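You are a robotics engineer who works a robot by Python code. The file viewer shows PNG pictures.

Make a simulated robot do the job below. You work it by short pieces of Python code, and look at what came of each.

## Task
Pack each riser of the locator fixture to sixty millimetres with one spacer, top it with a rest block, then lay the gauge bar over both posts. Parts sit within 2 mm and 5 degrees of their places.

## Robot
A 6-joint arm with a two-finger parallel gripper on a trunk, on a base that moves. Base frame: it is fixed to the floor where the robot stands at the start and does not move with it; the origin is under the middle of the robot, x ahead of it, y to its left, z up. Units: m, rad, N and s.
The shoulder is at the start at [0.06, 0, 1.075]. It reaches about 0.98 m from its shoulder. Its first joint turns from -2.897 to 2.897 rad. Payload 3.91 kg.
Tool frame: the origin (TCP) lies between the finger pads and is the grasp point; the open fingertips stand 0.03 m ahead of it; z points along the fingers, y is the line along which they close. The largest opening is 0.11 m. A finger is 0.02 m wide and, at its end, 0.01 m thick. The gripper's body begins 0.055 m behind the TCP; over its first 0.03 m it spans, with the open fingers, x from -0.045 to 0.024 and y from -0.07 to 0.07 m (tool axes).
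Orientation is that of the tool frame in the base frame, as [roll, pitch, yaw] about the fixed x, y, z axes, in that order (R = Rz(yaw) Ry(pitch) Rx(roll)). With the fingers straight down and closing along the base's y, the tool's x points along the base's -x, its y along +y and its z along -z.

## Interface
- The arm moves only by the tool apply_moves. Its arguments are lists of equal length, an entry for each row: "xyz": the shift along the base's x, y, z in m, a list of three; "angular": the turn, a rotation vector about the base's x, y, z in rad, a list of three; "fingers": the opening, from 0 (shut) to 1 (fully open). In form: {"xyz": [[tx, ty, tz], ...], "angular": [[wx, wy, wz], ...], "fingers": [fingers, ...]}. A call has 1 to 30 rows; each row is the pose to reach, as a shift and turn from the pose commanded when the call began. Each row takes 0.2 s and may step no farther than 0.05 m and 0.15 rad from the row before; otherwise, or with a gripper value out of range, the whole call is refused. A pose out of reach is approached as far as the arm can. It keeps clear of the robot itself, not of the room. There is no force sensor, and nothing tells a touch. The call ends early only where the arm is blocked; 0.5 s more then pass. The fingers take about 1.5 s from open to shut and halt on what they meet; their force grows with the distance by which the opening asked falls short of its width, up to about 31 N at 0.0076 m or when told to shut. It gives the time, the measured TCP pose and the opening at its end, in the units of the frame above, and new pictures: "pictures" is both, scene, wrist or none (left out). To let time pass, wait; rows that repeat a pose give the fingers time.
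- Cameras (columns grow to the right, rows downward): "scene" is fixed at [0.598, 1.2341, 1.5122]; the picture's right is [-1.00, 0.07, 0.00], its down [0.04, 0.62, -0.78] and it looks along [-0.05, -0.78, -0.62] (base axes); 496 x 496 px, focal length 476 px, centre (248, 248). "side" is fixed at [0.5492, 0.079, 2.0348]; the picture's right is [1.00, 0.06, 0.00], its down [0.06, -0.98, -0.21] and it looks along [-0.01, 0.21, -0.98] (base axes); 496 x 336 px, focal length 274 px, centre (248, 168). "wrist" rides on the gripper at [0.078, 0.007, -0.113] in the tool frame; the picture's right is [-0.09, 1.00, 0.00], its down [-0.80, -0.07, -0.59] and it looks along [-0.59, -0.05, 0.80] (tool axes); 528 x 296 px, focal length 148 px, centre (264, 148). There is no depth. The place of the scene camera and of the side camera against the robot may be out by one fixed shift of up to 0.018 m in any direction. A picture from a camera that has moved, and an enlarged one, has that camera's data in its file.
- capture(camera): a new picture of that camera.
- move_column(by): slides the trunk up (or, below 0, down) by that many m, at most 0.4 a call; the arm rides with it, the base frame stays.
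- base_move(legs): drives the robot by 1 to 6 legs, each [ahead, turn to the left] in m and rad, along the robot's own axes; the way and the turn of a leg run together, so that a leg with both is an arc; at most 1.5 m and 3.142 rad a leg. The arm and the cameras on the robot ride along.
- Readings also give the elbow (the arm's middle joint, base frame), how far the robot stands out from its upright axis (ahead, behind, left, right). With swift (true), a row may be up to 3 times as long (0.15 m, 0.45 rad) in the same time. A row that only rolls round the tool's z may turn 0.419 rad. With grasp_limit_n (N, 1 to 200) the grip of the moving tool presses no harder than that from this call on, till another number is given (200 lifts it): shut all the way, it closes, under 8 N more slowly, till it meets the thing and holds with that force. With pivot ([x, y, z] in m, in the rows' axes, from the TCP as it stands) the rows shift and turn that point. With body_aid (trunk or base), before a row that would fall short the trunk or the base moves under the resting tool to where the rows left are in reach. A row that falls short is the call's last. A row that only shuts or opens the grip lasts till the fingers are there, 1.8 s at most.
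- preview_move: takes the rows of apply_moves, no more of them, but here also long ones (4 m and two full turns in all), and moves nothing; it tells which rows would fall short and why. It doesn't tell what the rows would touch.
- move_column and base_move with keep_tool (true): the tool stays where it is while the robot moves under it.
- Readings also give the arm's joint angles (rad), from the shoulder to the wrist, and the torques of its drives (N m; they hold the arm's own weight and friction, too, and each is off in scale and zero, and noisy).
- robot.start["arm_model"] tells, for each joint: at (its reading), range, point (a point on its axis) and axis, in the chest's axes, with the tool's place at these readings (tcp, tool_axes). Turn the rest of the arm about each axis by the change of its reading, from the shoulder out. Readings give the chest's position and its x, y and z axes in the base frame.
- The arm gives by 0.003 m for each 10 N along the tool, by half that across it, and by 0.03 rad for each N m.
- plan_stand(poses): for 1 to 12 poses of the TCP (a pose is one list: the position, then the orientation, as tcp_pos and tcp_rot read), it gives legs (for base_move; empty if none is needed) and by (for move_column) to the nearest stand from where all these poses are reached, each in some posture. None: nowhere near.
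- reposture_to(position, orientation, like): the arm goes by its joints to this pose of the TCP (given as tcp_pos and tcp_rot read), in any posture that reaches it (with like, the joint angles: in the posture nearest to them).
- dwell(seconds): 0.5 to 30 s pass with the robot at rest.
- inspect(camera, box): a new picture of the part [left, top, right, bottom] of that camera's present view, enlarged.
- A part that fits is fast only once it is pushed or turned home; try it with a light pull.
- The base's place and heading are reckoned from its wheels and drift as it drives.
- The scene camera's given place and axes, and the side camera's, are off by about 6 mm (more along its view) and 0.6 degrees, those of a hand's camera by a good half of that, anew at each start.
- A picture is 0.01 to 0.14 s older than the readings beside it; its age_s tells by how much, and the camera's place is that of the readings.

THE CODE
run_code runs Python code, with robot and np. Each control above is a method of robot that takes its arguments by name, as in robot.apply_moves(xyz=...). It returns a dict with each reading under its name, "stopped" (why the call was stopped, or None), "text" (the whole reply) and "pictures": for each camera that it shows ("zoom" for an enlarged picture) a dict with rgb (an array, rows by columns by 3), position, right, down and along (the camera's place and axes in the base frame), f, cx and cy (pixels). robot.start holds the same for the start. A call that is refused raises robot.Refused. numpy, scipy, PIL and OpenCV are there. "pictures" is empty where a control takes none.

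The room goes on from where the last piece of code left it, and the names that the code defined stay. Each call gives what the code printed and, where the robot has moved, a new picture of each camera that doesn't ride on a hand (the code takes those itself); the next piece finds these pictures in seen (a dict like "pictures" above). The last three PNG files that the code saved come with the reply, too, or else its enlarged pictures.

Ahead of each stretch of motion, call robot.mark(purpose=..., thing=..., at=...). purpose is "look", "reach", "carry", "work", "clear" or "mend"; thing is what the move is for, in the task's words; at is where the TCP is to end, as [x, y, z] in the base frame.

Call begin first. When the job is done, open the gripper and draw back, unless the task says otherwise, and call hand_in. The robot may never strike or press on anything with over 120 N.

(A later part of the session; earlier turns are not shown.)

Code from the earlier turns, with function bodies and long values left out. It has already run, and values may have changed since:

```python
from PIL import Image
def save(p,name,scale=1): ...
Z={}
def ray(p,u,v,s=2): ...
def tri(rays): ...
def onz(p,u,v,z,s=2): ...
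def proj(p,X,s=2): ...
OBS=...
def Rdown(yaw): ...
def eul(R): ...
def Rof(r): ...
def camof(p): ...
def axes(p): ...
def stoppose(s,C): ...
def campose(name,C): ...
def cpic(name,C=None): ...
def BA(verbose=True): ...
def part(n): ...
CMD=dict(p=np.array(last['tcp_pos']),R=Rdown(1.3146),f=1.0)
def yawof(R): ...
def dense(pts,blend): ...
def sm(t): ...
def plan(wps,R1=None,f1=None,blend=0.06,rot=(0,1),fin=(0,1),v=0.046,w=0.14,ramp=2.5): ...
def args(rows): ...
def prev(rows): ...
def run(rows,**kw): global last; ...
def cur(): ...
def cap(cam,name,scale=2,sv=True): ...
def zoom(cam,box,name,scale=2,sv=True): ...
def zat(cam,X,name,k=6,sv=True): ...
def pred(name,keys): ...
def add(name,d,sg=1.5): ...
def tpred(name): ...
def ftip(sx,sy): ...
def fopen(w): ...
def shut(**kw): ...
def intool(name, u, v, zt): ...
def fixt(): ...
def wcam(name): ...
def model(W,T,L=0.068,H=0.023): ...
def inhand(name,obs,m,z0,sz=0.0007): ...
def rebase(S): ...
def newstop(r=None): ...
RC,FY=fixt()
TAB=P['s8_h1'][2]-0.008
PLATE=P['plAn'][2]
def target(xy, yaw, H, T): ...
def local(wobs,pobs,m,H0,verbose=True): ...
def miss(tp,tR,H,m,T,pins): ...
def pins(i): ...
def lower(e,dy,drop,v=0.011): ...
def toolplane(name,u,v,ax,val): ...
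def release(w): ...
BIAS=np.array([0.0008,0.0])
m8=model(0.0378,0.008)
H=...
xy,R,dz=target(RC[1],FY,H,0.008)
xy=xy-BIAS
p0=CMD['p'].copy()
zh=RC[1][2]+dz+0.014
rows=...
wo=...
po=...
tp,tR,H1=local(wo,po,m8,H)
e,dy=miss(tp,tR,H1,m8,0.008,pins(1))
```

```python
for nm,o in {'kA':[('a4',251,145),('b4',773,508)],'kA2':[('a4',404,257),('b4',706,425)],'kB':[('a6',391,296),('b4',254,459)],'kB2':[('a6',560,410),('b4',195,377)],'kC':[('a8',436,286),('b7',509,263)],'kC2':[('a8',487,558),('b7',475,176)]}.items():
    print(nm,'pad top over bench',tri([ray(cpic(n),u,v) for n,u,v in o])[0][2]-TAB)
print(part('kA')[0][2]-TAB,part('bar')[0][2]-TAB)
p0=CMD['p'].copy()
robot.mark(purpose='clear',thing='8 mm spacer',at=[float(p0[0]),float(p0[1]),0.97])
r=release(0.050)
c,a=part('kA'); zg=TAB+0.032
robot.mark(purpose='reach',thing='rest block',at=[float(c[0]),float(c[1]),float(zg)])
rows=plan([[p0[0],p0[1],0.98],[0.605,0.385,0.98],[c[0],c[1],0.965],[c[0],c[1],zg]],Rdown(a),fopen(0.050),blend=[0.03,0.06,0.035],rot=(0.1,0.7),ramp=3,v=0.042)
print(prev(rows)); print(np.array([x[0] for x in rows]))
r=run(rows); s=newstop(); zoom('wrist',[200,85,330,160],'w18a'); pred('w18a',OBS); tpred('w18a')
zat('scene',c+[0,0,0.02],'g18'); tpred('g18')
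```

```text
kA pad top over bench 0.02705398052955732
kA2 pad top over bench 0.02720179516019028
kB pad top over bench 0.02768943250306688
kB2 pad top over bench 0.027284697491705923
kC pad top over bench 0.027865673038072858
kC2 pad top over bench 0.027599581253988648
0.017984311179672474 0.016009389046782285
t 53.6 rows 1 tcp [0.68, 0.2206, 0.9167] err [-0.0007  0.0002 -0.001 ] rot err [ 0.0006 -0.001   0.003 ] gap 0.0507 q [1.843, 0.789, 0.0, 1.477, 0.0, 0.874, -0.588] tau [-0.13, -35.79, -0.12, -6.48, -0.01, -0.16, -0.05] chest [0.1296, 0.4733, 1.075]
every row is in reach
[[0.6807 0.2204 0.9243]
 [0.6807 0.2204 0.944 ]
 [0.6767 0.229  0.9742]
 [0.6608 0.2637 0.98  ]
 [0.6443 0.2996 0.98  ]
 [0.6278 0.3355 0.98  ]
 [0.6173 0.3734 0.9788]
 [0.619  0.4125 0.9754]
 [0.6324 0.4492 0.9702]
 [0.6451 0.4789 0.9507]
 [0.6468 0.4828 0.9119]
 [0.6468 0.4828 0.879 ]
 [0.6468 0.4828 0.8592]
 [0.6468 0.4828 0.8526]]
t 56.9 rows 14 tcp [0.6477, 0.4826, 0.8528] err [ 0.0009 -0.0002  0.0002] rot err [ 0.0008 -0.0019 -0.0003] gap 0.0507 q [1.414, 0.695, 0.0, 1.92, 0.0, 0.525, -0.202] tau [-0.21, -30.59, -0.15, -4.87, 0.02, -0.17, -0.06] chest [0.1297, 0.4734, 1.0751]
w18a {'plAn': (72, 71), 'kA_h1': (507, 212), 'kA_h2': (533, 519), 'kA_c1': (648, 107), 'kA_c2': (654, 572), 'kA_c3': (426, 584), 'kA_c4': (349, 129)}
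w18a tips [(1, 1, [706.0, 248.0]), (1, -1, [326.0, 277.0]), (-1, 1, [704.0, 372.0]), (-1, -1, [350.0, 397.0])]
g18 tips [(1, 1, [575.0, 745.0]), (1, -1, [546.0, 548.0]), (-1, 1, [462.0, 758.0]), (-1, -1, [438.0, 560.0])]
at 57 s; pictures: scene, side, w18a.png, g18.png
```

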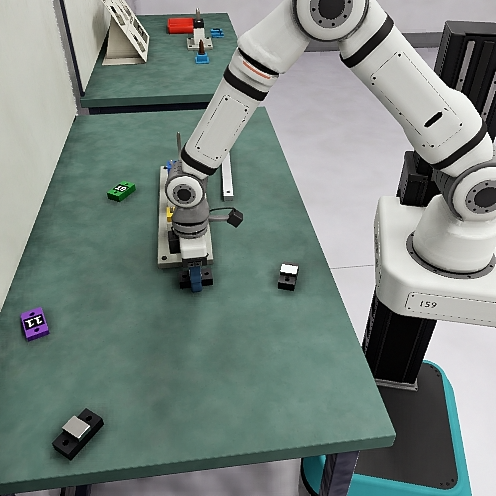

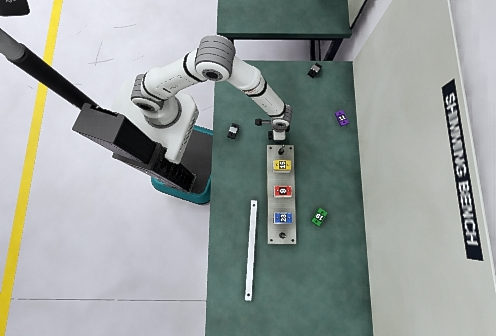

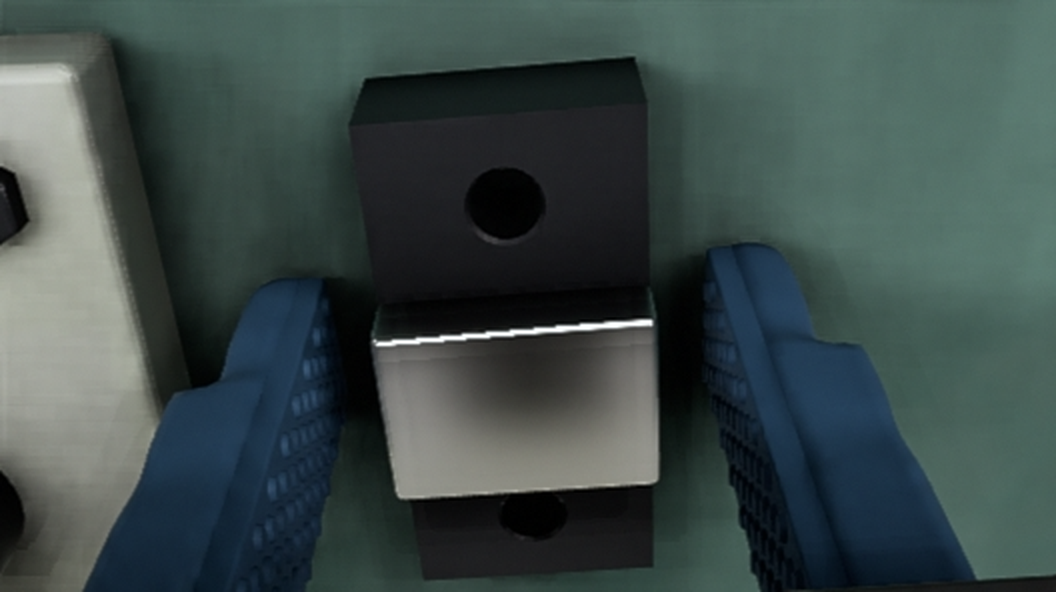

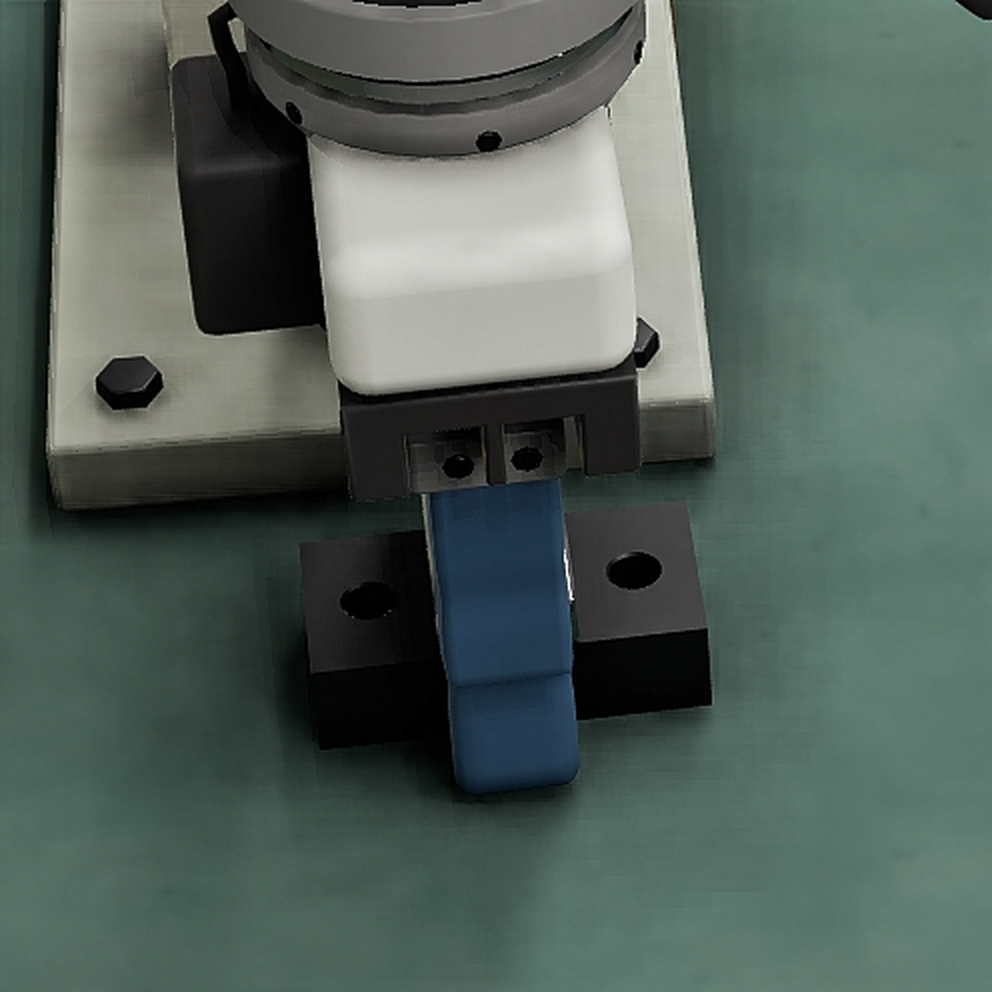

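```python
r=shut(); s=newstop(); p=zoom('wrist',[200,85,330,160],'w19a')
def gam(name,g=0.6):
    a=(255*(Z[name]['rgb']/255.)**g).astype(np.uint8); im=Image.fromarray(a); im.resize((im.width*2,im.height*2),Image.LANCZOS).save(name+'.png')
gam('w19a')
```

```text
t 57.8 rows 1 tcp [0.6477, 0.4828, 0.8525] err [ 0.0009  0.     -0.0001] rot err [ 0.0009 -0.0029 -0.0003] gap 0.0339 q [1.414, 0.695, 0.0, 1.92, 0.0, 0.524, -0.202] tau [-0.07, -29.85, -0.05, -5.3, -0.15, 0.05, 0.02] chest [0.1296, 0.4734, 1.075]
at 58 s; pictures: scene, side, w19a.png
```

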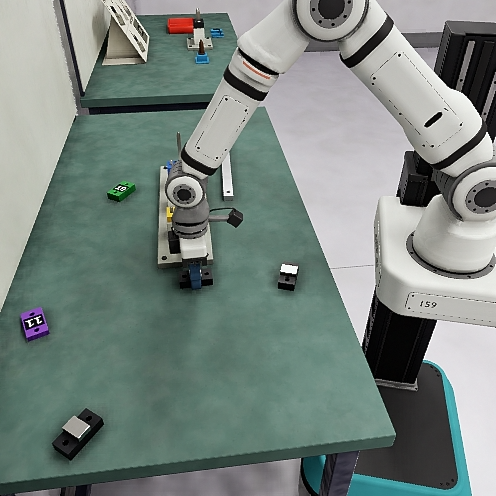

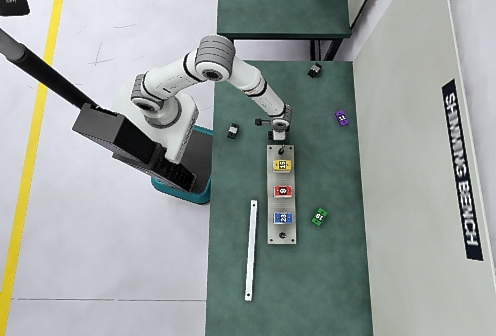

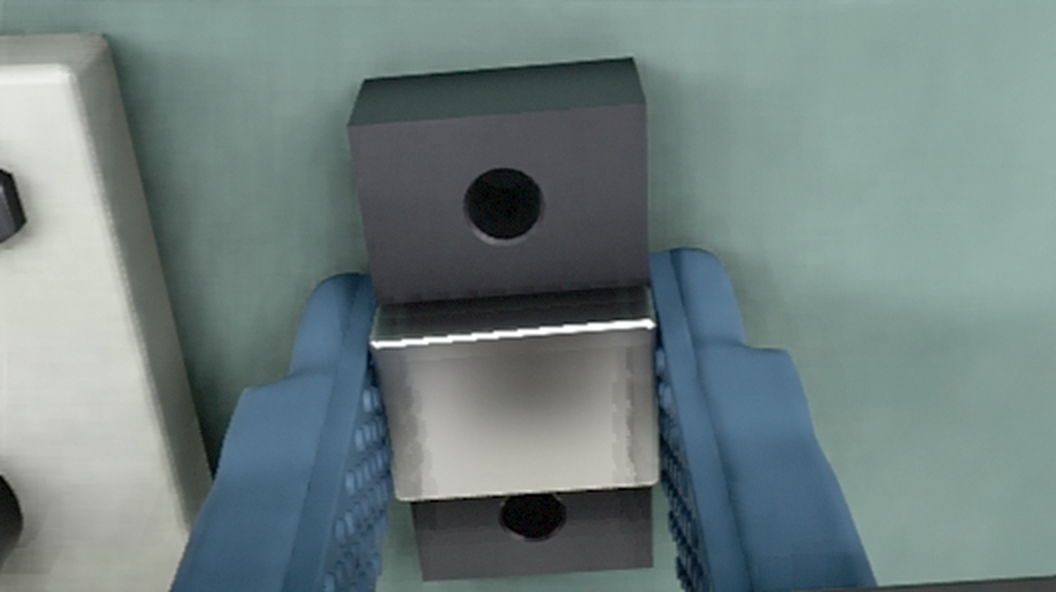

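```python
mk=model(0.034,0.018)
H=inhand('w19a',dict(h1=(504,206),c1=(347,126),c2=(646,103),c3=(653,567),c4=(423,581),b1=(364,79),b2=(633,57)),mk,0.0145)
xy,R,dz=target(RC[0],FY,H,0.018); xy=xy-BIAS; print(xy,dz)
p0=CMD['p'].copy(); zh=RC[0][2]+dz+0.014
robot.mark(purpose='carry',thing='rest block',at=[float(xy[0]),float(xy[1]),float(PLATE+0.060+dz)])
rows=plan([[p0[0],p0[1],1.012],[xy[0],xy[1],1.012],[xy[0],xy[1],zh]],R,0.0,blend=[0.05,0.035],rot=(0.35,0.8),v=0.036,ramp=4)
print(np.array([x[0] for x in rows]))
r=run(rows); s=newstop()
zoom('wrist',[200,55,370,165],'w20a'); pred('w20a',OBS); gam('w20a',0.75)
zoom('wrist',[60,70,230,170],'w20b'); pred('w20b',OBS)
zat('scene',RC[0]+[0,0,0.01],'g20'); pred('g20',OBS); gam('g20',0.75)
```

```text
in hand [ 0.0008 -0.0001  0.0149  0.0001 -0.0033  0.0026] max res px 0.7317362631190463
[0.6751 0.3303] 0.03287381668431202
[[0.6468 0.4828 0.8569]
 [0.6468 0.4828 0.8695]
 [0.6468 0.4828 0.8907]
 [0.6468 0.4828 0.9202]
 [0.6468 0.4828 0.954 ]
 [0.6476 0.4785 0.9873]
 [0.652  0.4545 1.0091]
 [0.6581 0.4216 1.012 ]
 [0.6643 0.3883 1.012 ]
 [0.6705 0.3552 1.0112]
 [0.6746 0.3331 0.9941]
 [0.6751 0.3303 0.9733]
 [0.6751 0.3303 0.9607]
 [0.6751 0.3303 0.9564]]
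t 61.1 rows 14 tcp [0.6737, 0.3308, 0.9561] err [-0.0014  0.0005 -0.0003] rot err [-0.0004 -0.003   0.0006] gap 0.0339 q [1.679, 0.621, 0.0, 1.674, -0.002, 0.843, -0.424] tau [-0.38, -34.8, 0.03, -7.46, -0.01, -0.07, -0.02] chest [0.1298, 0.4733, 1.075]
w20a {'postA_tip': (808, 425), 'p1n': (405, 246), 'p1f': (422, 435), 'boltAn': (749, 42), 'boltAf': (702, 361), 'plAf': (736, 391), 'r1_An': (496, 140), 'r1_Af': (501, 414), 'r1_Bn': (308, 157), 'r1_Bf': (348, 425), 'r2_An': (10, 188), 'r2_Af': (109, 453), 's15_h1': (847, 489), 's15_h2': (888, 564), 's15_c1': (887, 444), 's15_c2': (945, 560), 's15_c4': (785, 496), 'kA_h1': (997, 31), 'kA_h2': (948, 213), 'kA_c2': (997, 244), 'kA_c3': (880, 256)}
w20b {'p2n': (658, 226), 'p2f': (754, 423), 'p3n': (127, 268), 'p3f': (290, 454), 'boltBf': (260, 399), 'plBf': (262, 432), 'r2_An': (787, 118), 'r2_Af': (896, 410), 'r2_Bn': (583, 136), 'r2_Bf': (729, 422), 'r3_An': (338, 139), 'r3_Af': (517, 406), 'r3_Bn': (154, 156), 'r3_Bf': (363, 418)}
g20 {'postA_tip': (485, 556), 'p1n': (622, 531), 'p1f': (373, 548), 'p2n': (602, 232), 'p2f': (371, 247), 'boltBn': (689, 52), 'boltBf': (305, 75), 'plBn': (748, 36), 'plBf': (245, 65), 'r1_An': (705, 717), 'r1_Af': (321, 745), 'r1_Bn': (693, 589), 'r1_Bf': (321, 615), 'r2_An': (677, 377), 'r2_Af': (320, 402), 'r2_Bn': (667, 266), 'r2_Bf': (319, 289), 'r3_An': (659, 170), 'r3_Af': (330, 191), 'r3_Bn': (650, 72), 'r3_Bf': (330, 91)}
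at 61 s; pictures: scene, side, w20a.png, w20b.png, g20.png
```

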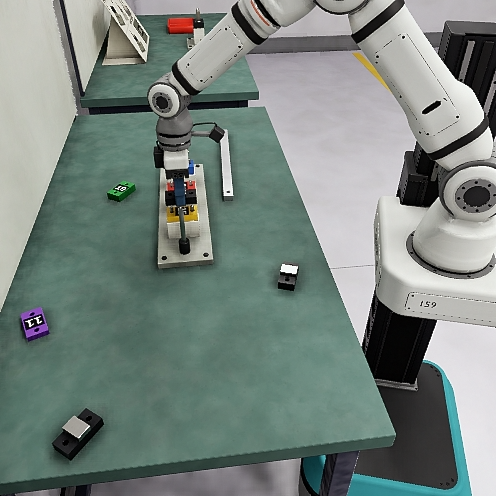

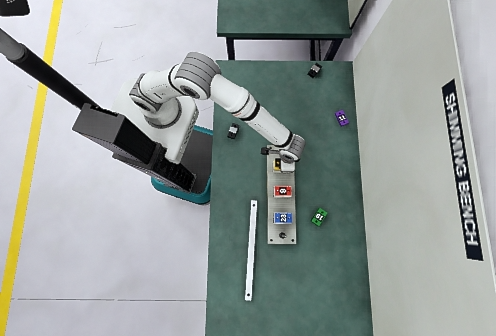

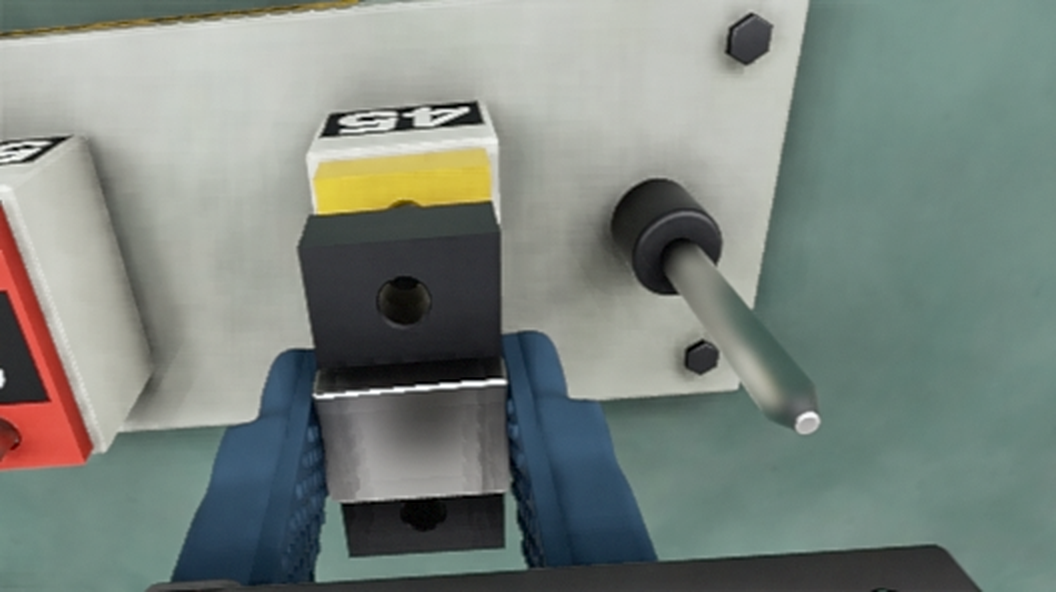

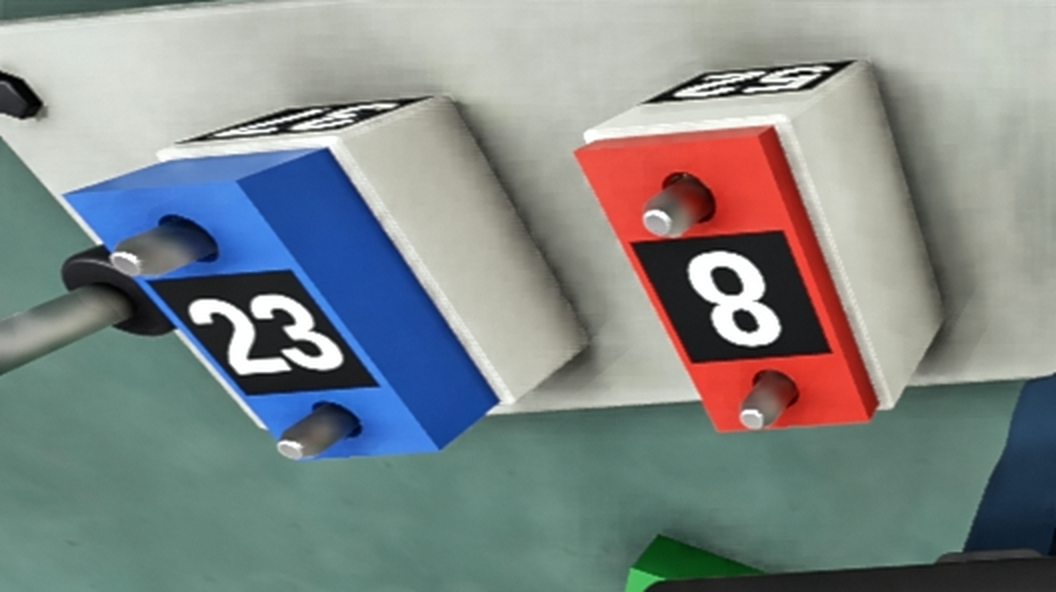

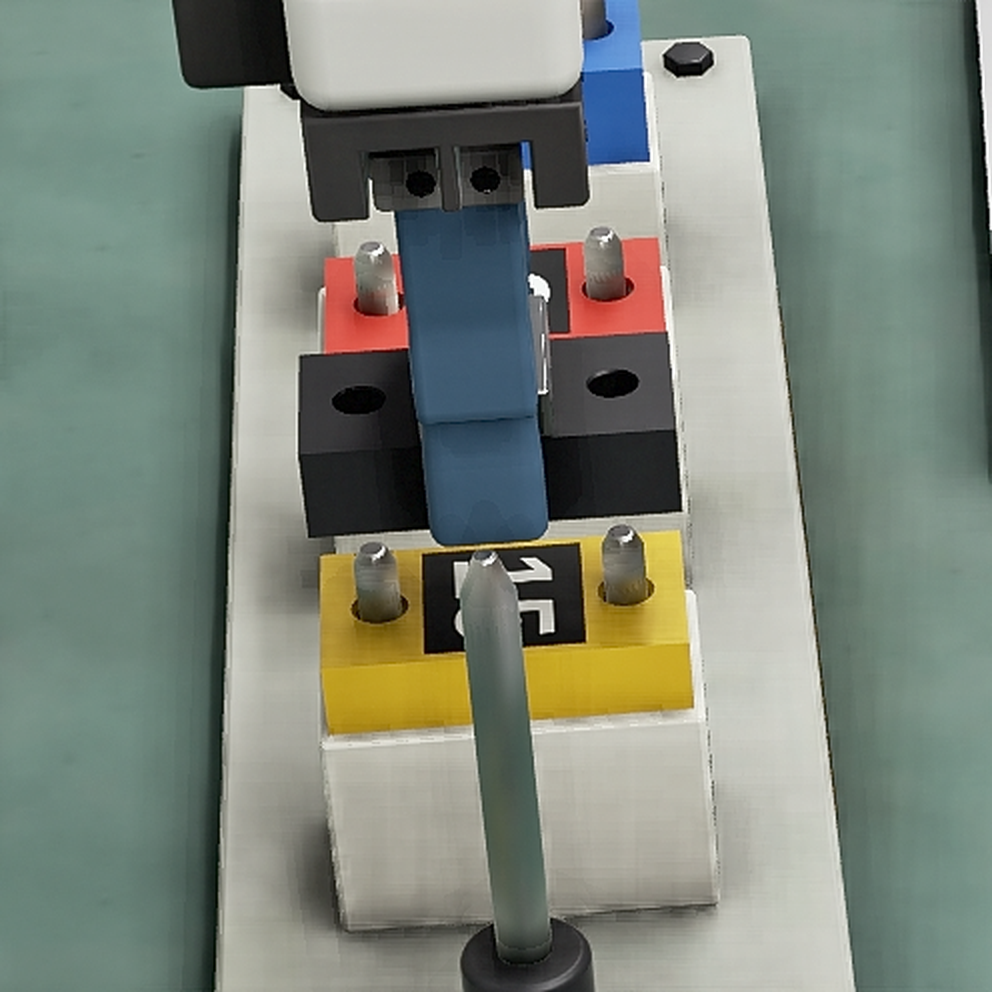

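```python
wo={'w20a':dict(postA_tip=(807,422),boltAn=(749,38),boltAf=(702,358),plAf=(738,390),r1_An=(496,137),r1_Bn=(307,154),r2_Af=(107,452)),
'w20b':dict(p2n=(657,222),p2f=(751,418),p3n=(125,263),p3f=(290,450),r2_An=(789,115),r2_Af=(892,407),r2_Bn=(584,133))}
po={'w20a':dict(h1=(404,300),c1=(298,248),c2=(500,231),c3=(504,547),c4=(348,557),b1=(309,215),b2=(492,201)),
'g20':dict(h1=(612,383),h2=(358,400),c2=(674,427),c3=(300,453),c1=(666,332),c4=(299,355),b2=(682,511),b3=(309,537))}
tp,tR,H1=local(wo,po,mk,H); e,dy=miss(tp,tR,H1,mk,0.018,pins(0))
if np.linalg.norm(e[:2])<0.0025:
    drop=e[2]+RC[0][2]-(PLATE+0.0602); print(drop)
    r=lower(e,dy,drop); s=newstop()
    zoom('wrist',[180,62,330,170],'w21a'); gam('w21a',0.75)
    zat('scene',RC[0]+[0,0,0.0],'g21'); gam('g21',0.75)
```

```text
tool - cmd [0.0004 0.0001 0.0005] [-0.0001 -0.0009  0.0011] in hand [ 0.0009 -0.0002  0.015  -0.0054  0.0006  0.003 ] max res 1.9
hole - pin [array([-0.0005,  0.0001,  0.0144]), array([-0.0005,  0.0002,  0.0144])] yaw err 0.04 axis [ 0.      0.0053 -1.    ]
0.02836017379059319
t 62.3 rows 5 tcp [0.6757, 0.3306, 0.9277] err [ 0.0001  0.0004 -0.0004] rot err [ 0.0008 -0.003   0.0013] gap 0.0339 q [1.679, 0.667, 0.0, 1.682, 0.0, 0.789, -0.426] tau [0.15, -33.02, 0.09, -7.05, -0.02, -0.06, -0.01] chest [0.1295, 0.4734, 1.0751]
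at 62 s; pictures: scene, side, w21a.png, g21.png
```

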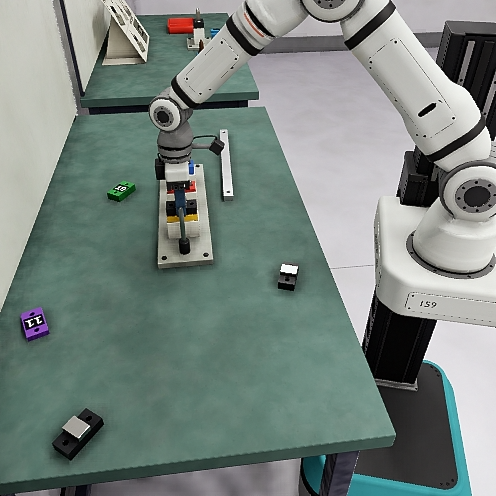

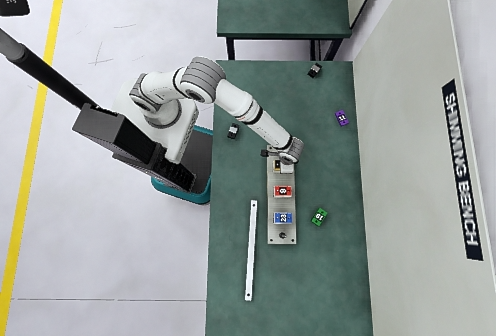

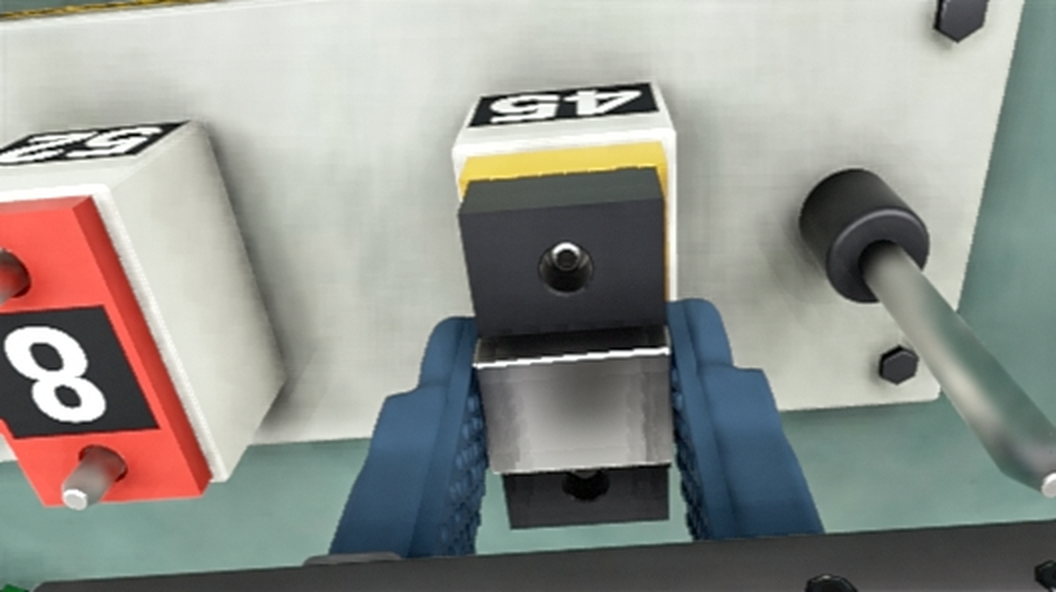

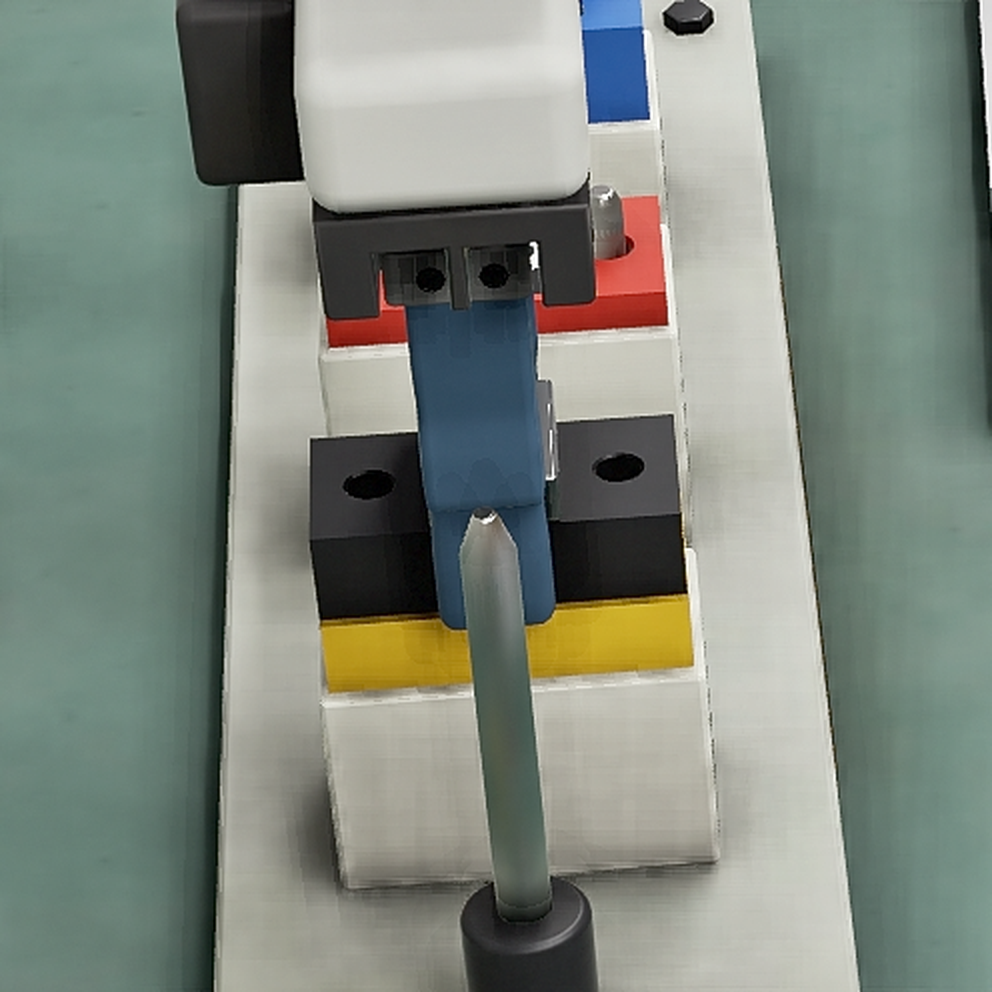

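```python
p0=CMD['p'].copy()
robot.mark(purpose='clear',thing='rest block',at=[float(p0[0]),float(p0[1]),1.0])
r=release(0.050)
c,a=part('kC'); zg=TAB+0.032; c=c-[0.0008,0.0003,0]
robot.mark(purpose='reach',thing='rest block',at=[float(c[0]),float(c[1]),float(zg)])
rows=plan([[p0[0],p0[1],1.014],[0.725,0.47,1.01],[c[0],c[1],0.94],[c[0],c[1],zg]],Rdown(a),fopen(0.052),blend=[0.035,0.06,0.05],rot=(0.15,0.82),ramp=3,v=0.046)
print(prev(rows)); print(np.array([x[0] for x in rows]))
r=run(rows); s=newstop(); zoom('wrist',[200,85,330,160],'w22a'); pred('w22a',OBS); tpred('w22a'); gam('w22a',0.7)
zat('scene',c+[0,0,0.02],'g22'); tpred('g22')
```

```text
t 63.0 rows 1 tcp [0.675, 0.3295, 0.9273] err [-0.0006 -0.0007 -0.0008] rot err [ 0.0008 -0.003   0.0013] gap 0.0509 q [1.679, 0.668, 0.0, 1.682, 0.0, 0.789, -0.426] tau [-0.26, -32.48, -0.13, -6.25, -0.06, -0.16, -0.03] chest [0.1297, 0.4733, 1.075]
every row is in reach
[[0.6756 0.3302 0.9354]
 [0.6756 0.3302 0.9575]
 [0.6763 0.3322 0.9941]
 [0.6883 0.366  1.013 ]
 [0.703  0.4076 1.0118]
 [0.7172 0.4494 1.0096]
 [0.7301 0.4913 1.0048]
 [0.7416 0.5333 0.9974]
 [0.7527 0.5752 0.989 ]
 [0.7637 0.6171 0.9806]
 [0.7747 0.659  0.9723]
 [0.7857 0.701  0.9639]
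 [0.7968 0.7429 0.9555]
 [0.8078 0.7846 0.9464]
 [0.8159 0.8157 0.9182]
 [0.8173 0.8207 0.8821]
 [0.8173 0.8207 0.86  ]
 [0.8173 0.8207 0.8526]]
t 67.0 rows 18 tcp [0.8168, 0.8218, 0.8513] err [-0.0005  0.0011 -0.0013] rot err [ 0.0006 -0.0009 -0.0045] gap 0.0519 q [0.908, 1.178, 0.0, 0.869, 0.0, 1.093, -0.552] tau [-0.31, -43.3, -0.18, -7.3, 0.02, -0.15, -0.02] chest [0.1297, 0.4737, 1.0751]
w22a {'kC_h1': (501, 220), 'kC_h2': (530, 527), 'kC_c1': (639, 116), 'kC_c2': (651, 576), 'kC_c4': (342, 142)}
w22a tips [(1, 1, [710.0, 247.0]), (1, -1, [322.0, 277.0]), (-1, 1, [708.0, 372.0]), (-1, -1, [346.0, 397.0])]
g22 tips [(1, 1, [767.0, 695.0]), (1, -1, [469.0, 499.0]), (-1, 1, [654.0, 821.0]), (-1, -1, [354.0, 617.0])]
at 67 s; pictures: scene, side, w22a.png, g22.png
```

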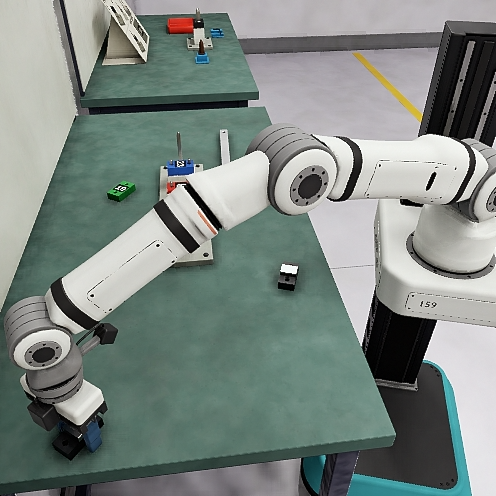

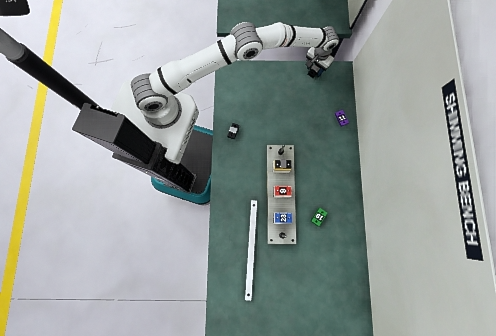

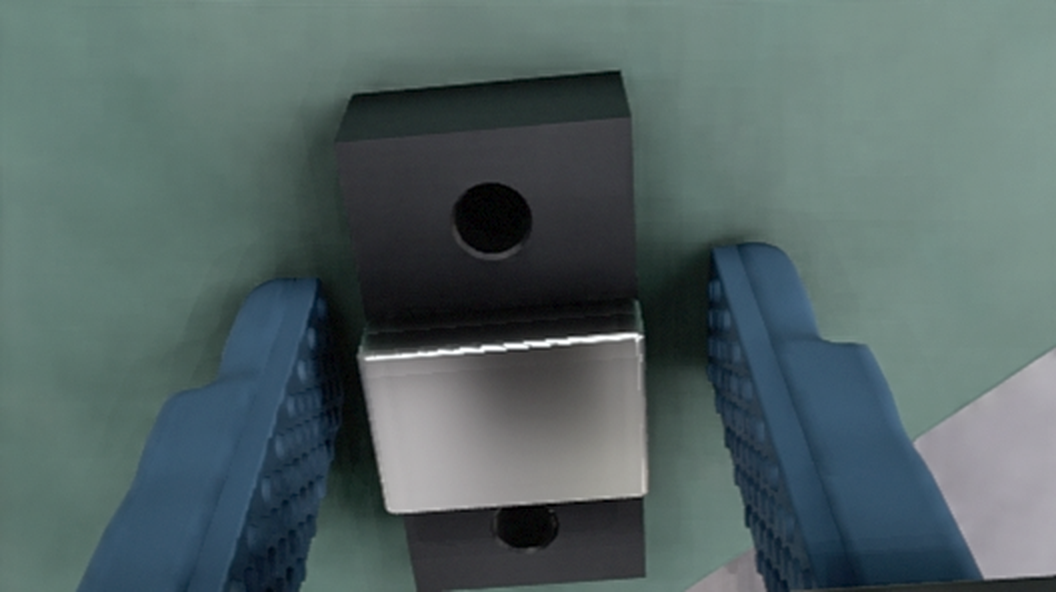

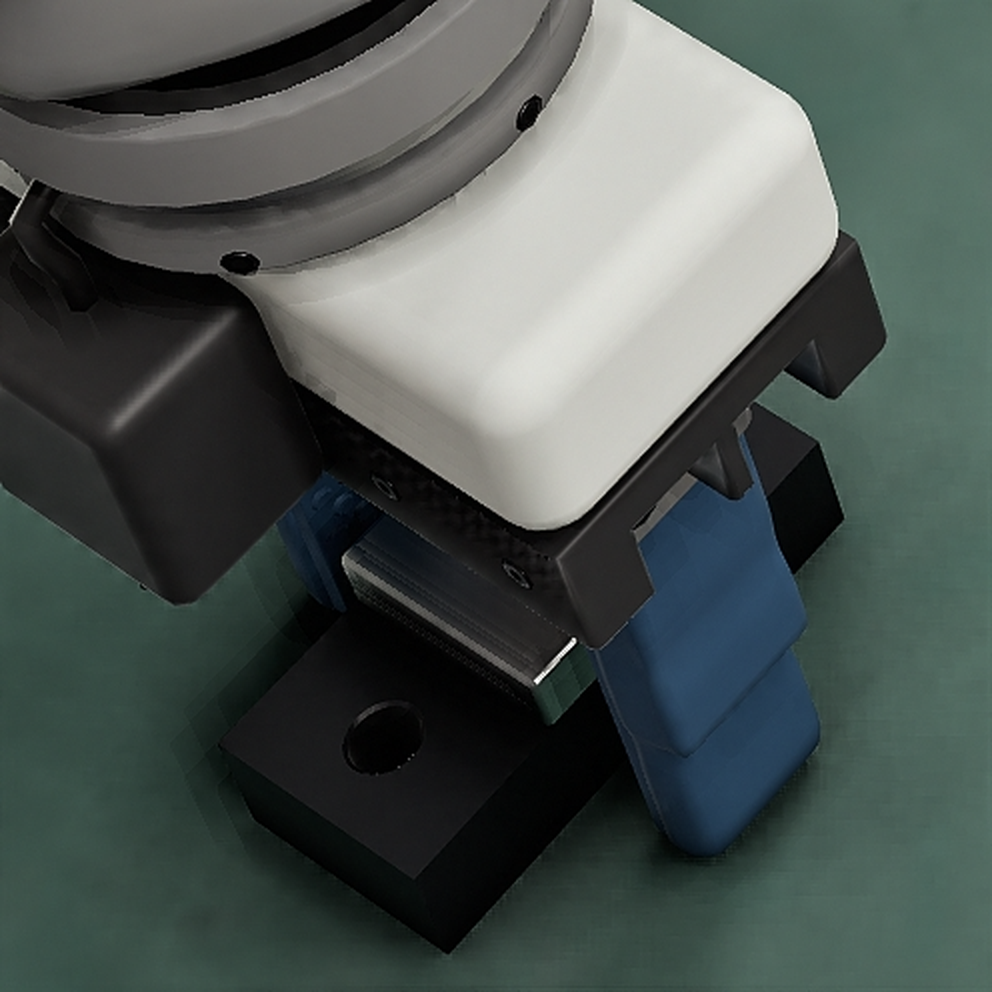

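```python
r=shut(); s=newstop(); p=zoom('wrist',[200,88,330,163],'w23a'); gam('w23a')
```

```text
t 68.2 rows 1 tcp [0.817, 0.8219, 0.8513] err [-0.0003  0.0012 -0.0013] rot err [0.0001 0.0019 0.0045] gap 0.034 q [0.908, 1.18, 0.0, 0.867, 0.0, 1.094, -0.56] tau [-0.47, -44.67, 0.03, -7.57, 0.0, -0.28, -0.06] chest [0.1298, 0.4736, 1.075]
at 68 s; pictures: scene, side, w23a.png
```

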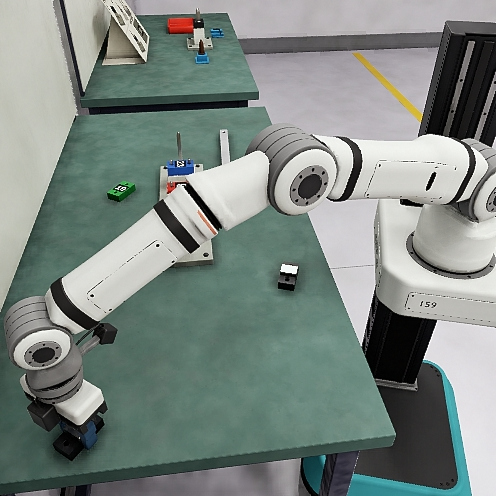

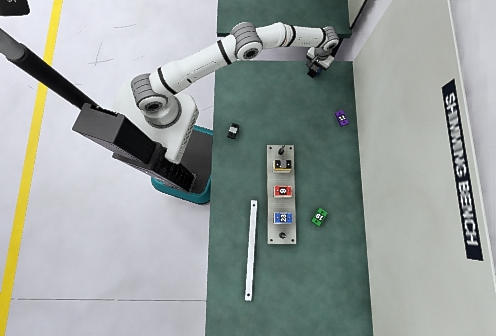

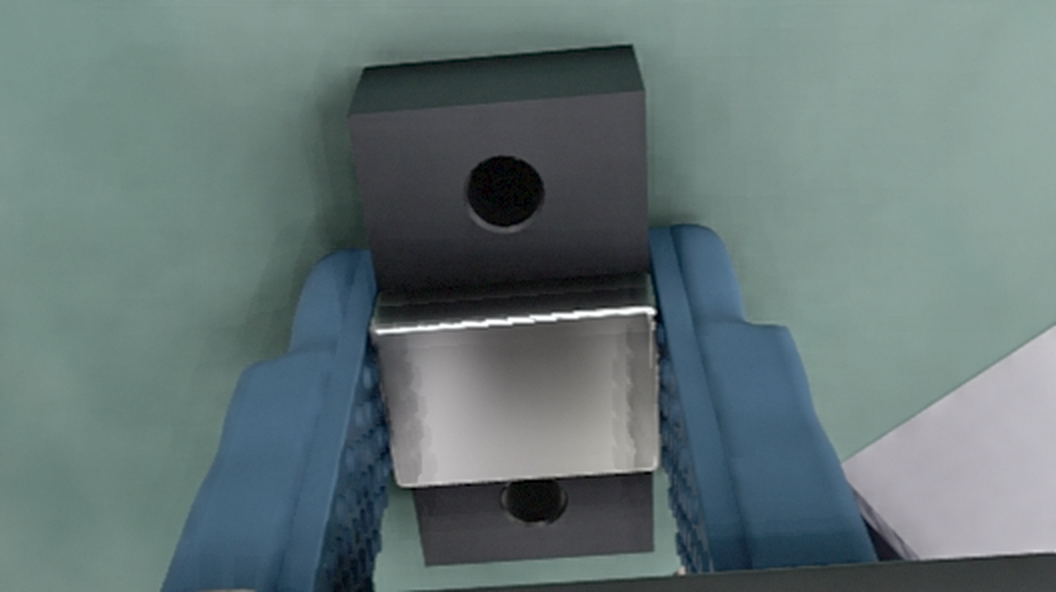

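```python
H=inhand('w23a',dict(h1=(505,194),c1=(349,115),c2=(645,91),c3=(653,551),c4=(426,566),b1=(364,68),b2=(632,44)),mk,0.0145)
xy,R,dz=target(RC[1],FY,H,0.018); xy=xy-BIAS; print(xy,dz)
p0=CMD['p'].copy(); zh=RC[1][2]+dz+0.014
robot.mark(purpose='carry',thing='rest block',at=[float(xy[0]),float(xy[1]),float(PLATE+0.060+dz)])
rows=plan([[p0[0],p0[1]-0.01,0.94],[0.76,0.39,0.995],[xy[0],xy[1],0.982],[xy[0],xy[1],zh]],R,0.0,blend=[0.06,0.1,0.02],rot=(0.08,0.8),v=0.04,ramp=4)
print(np.array([x[0] for x in rows]))
r=run(rows); s=newstop()
zoom('wrist',[200,55,390,165],'w24a'); pred('w24a',OBS); gam('w24a',0.75)
zoom('wrist',[110,65,260,165],'w24b'); pred('w24b',OBS)
zat('scene',RC[1]+[0,0,0.01],'g24'); pred('g24',OBS); gam('g24',0.75)
```

```text
in hand [-0.0006 -0.0001  0.0148  0.0061 -0.0061 -0.0004] max res px 0.9834337002422444
[0.68   0.2207] 0.03283729732836531
[[0.8173 0.8202 0.8575]
 [0.8173 0.8185 0.8721]
 [0.8171 0.8146 0.8961]
 [0.8154 0.7987 0.926 ]
 [0.8111 0.7654 0.945 ]
 [0.8059 0.7272 0.9509]
 [0.8007 0.6887 0.9559]
 [0.7954 0.6503 0.961 ]
 [0.7902 0.6119 0.966 ]
 [0.785  0.5735 0.971 ]
 [0.7797 0.5351 0.976 ]
 [0.7745 0.4966 0.9811]
 [0.7686 0.4583 0.9857]
 [0.7605 0.4202 0.9888]
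 [0.7501 0.3825 0.9905]
 [0.7372 0.3456 0.9905]
 [0.722  0.3096 0.9888]
 [0.7054 0.2744 0.9861]
 [0.6908 0.2435 0.9838]
 [0.6815 0.2237 0.9753]
 [0.68   0.2207 0.9613]
 [0.68   0.2207 0.9564]]
t 73.1 rows 22 tcp [0.6791, 0.2198, 0.9565] err [-0.0009 -0.0009  0.0001] rot err [ 0.0029 -0.0048 -0.0004] gap 0.034 q [1.845, 0.735, 0.0, 1.459, 0.005, 0.946, -0.592] tau [-0.33, -37.5, -0.23, -8.21, -0.01, -0.05, -0.03] chest [0.1298, 0.4732, 1.075]
w24a {'p1n': (894, 208), 'p1f': (833, 406), 'p2n': (353, 252), 'p2f': (370, 440), 'boltAf': (1000, 336), 'plAf': (1018, 369), 'r1_An': (942, 102), 'r1_Af': (852, 388), 'r1_Bn': (743, 120), 'r1_Bf': (691, 400), 'r2_An': (446, 153), 'r2_Af': (452, 430), 'r2_Bn': (251, 170), 'r2_Bf': (294, 442), 'r3_Af': (73, 429), 's15_c4': (1039, 477)}
w24b {'p2n': (986, 218), 'p2f': (1005, 424), 'p3n': (426, 264), 'p3f': (520, 458), 'boltBn': (179, 100), 'boltBf': (364, 410), 'plBn': (98, 37), 'plBf': (350, 445), 'r2_Bn': (874, 128), 'r2_Bf': (922, 427), 'r3_An': (582, 136), 'r3_Af': (678, 413), 'r3_Bn': (389, 154), 'r3_Bf': (519, 426)}
g24 {'postA_tip': (497, 854), 'p1n': (634, 830), 'p1f': (385, 847), 'p2n': (614, 531), 'p2f': (383, 546), 'p3n': (597, 273), 'p3f': (383, 285), 'boltBn': (701, 351), 'boltBf': (317, 374), 'plBn': (760, 335), 'plBf': (257, 364), 'r1_Bn': (705, 888), 'r1_Bf': (333, 914), 'r2_An': (689, 675), 'r2_Af': (332, 700), 'r2_Bn': (679, 565), 'r2_Bf': (331, 588), 'r3_An': (671, 469), 'r3_Af': (342, 489), 'r3_Bn': (662, 371), 'r3_Bf': (342, 390)}
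at 73 s; pictures: scene, side, w24a.png, w24b.png, g24.png
```

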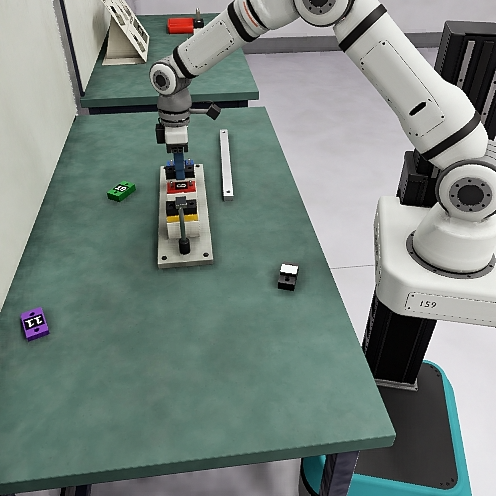

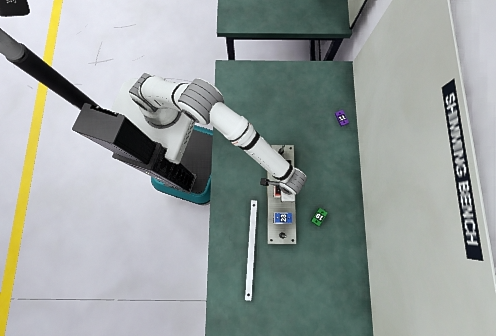

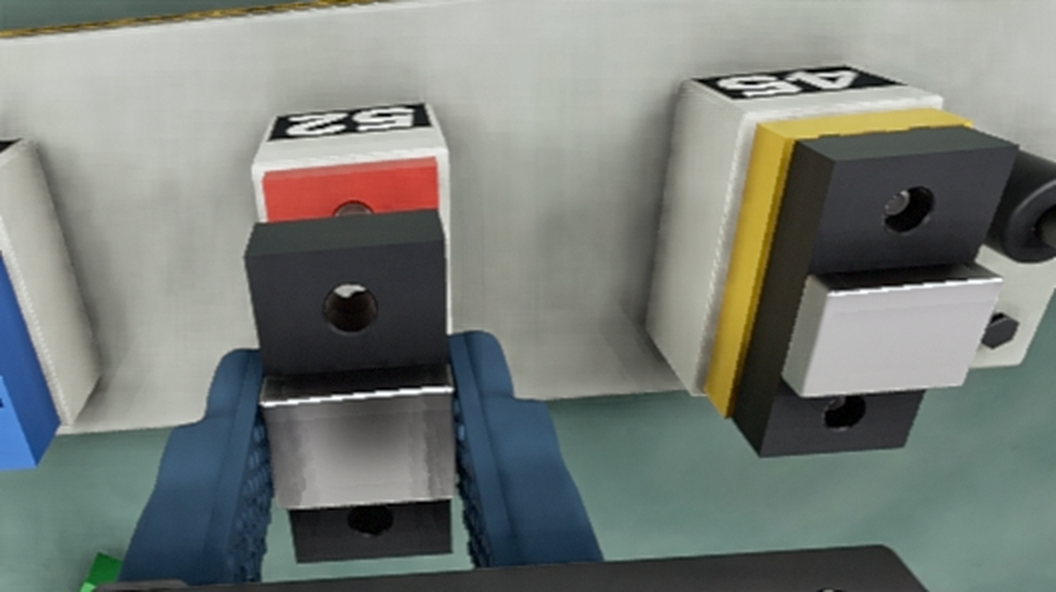

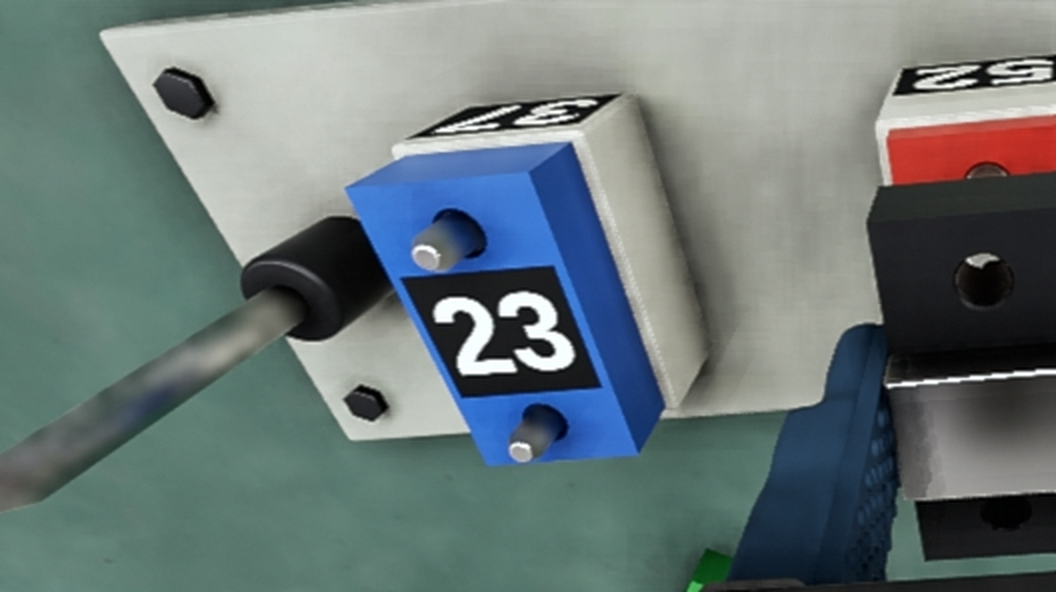

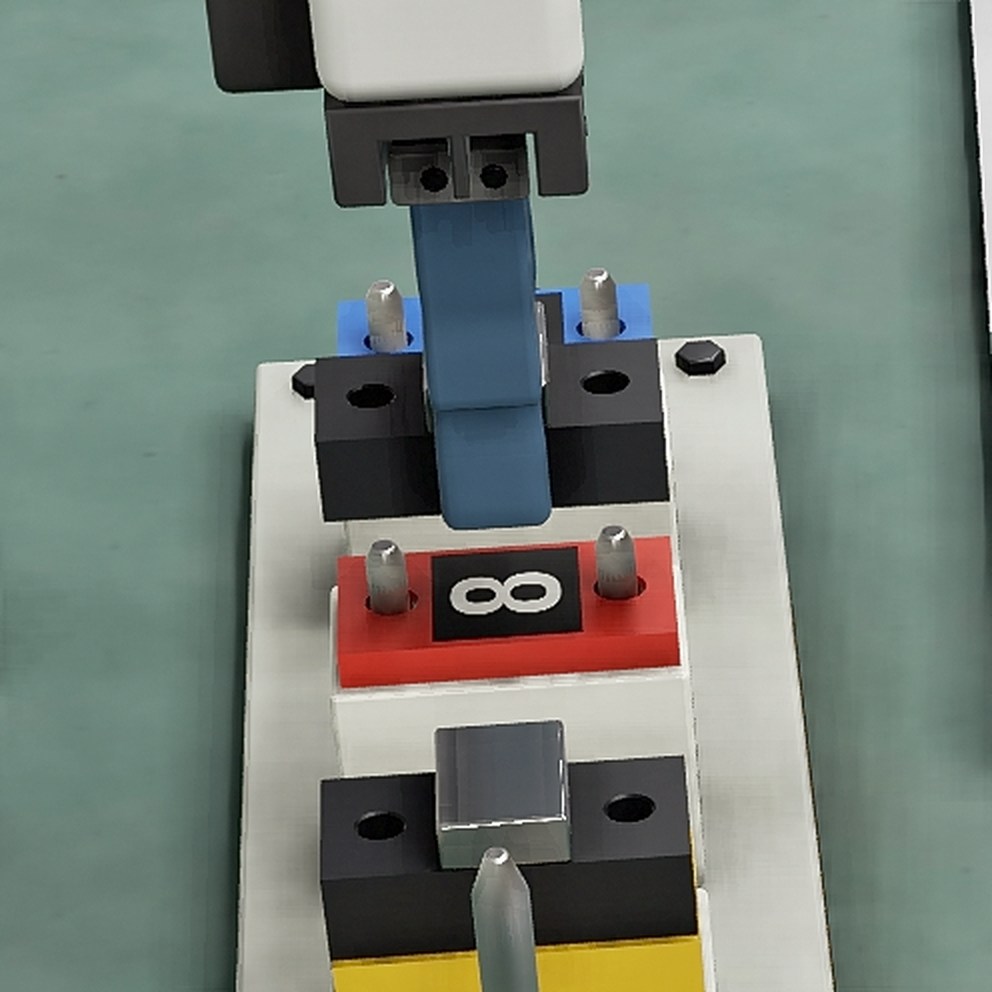

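```python
wo={'w24a':dict(r1_An=(942,97),r1_Bn=(742,114),r2_An=(447,148),r2_Bn=(252,164),plAf=(1021,365)),
'w24b':dict(p3n=(426,257),p3f=(521,451),boltBn=(181,92),boltBf=(365,404),plBn=(99,31),plBf=(350,441),r2_Bn=(876,121),r3_An=(583,129),r3_Bn=(391,146))}
po={'w24a':dict(h1=(351,308),c1=(245,257),c2=(445,239),c3=(451,552),c4=(297,563),b1=(256,223),b2=(438,208)),
'g24':dict(h1=(605,381),h2=(370,396),c2=(662,420),c3=(316,442),c1=(656,338),c4=(314,358),b2=(669,500),b3=(325,521))}
tp,tR,H1=local(wo,po,mk,H); e,dy=miss(tp,tR,H1,mk,0.018,pins(1))
if np.linalg.norm(e[:2])<0.0025:
    drop=e[2]+RC[1][2]-(PLATE+0.0602); print(drop)
    r=lower(e,dy,drop); s=newstop()
    zoom('wrist',[180,62,330,170],'w25a'); gam('w25a',0.75)
    zat('scene',RC[1]+[0,0,0.0],'g25'); gam('g25',0.75)
```

```text
tool - cmd [ 0.0006 -0.0005  0.0013] [ 0.0008 -0.0046  0.0011] in hand [-0.0002 -0.      0.0143 -0.0012  0.0025 -0.0022] max res 1.8
hole - pin [array([-0.0006, -0.0004,  0.0158]), array([-0.0006, -0.0002,  0.0159])] yaw err 0.17 axis [ 0.0021  0.0019 -1.    ]
0.02972725691626732
t 74.3 rows 5 tcp [0.6808, 0.2208, 0.9282] err [ 0.0002 -0.0002  0.0016] rot err [ 0.0019 -0.0049  0.0025] gap 0.034 q [1.843, 0.775, 0.0, 1.471, 0.003, 0.894, -0.588] tau [-0.11, -35.32, -0.01, -6.83, -0.23, -0.2, 0.02] chest [0.1297, 0.4734, 1.0751]
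at 74 s; pictures: scene, side, w25a.png, g25.png
```

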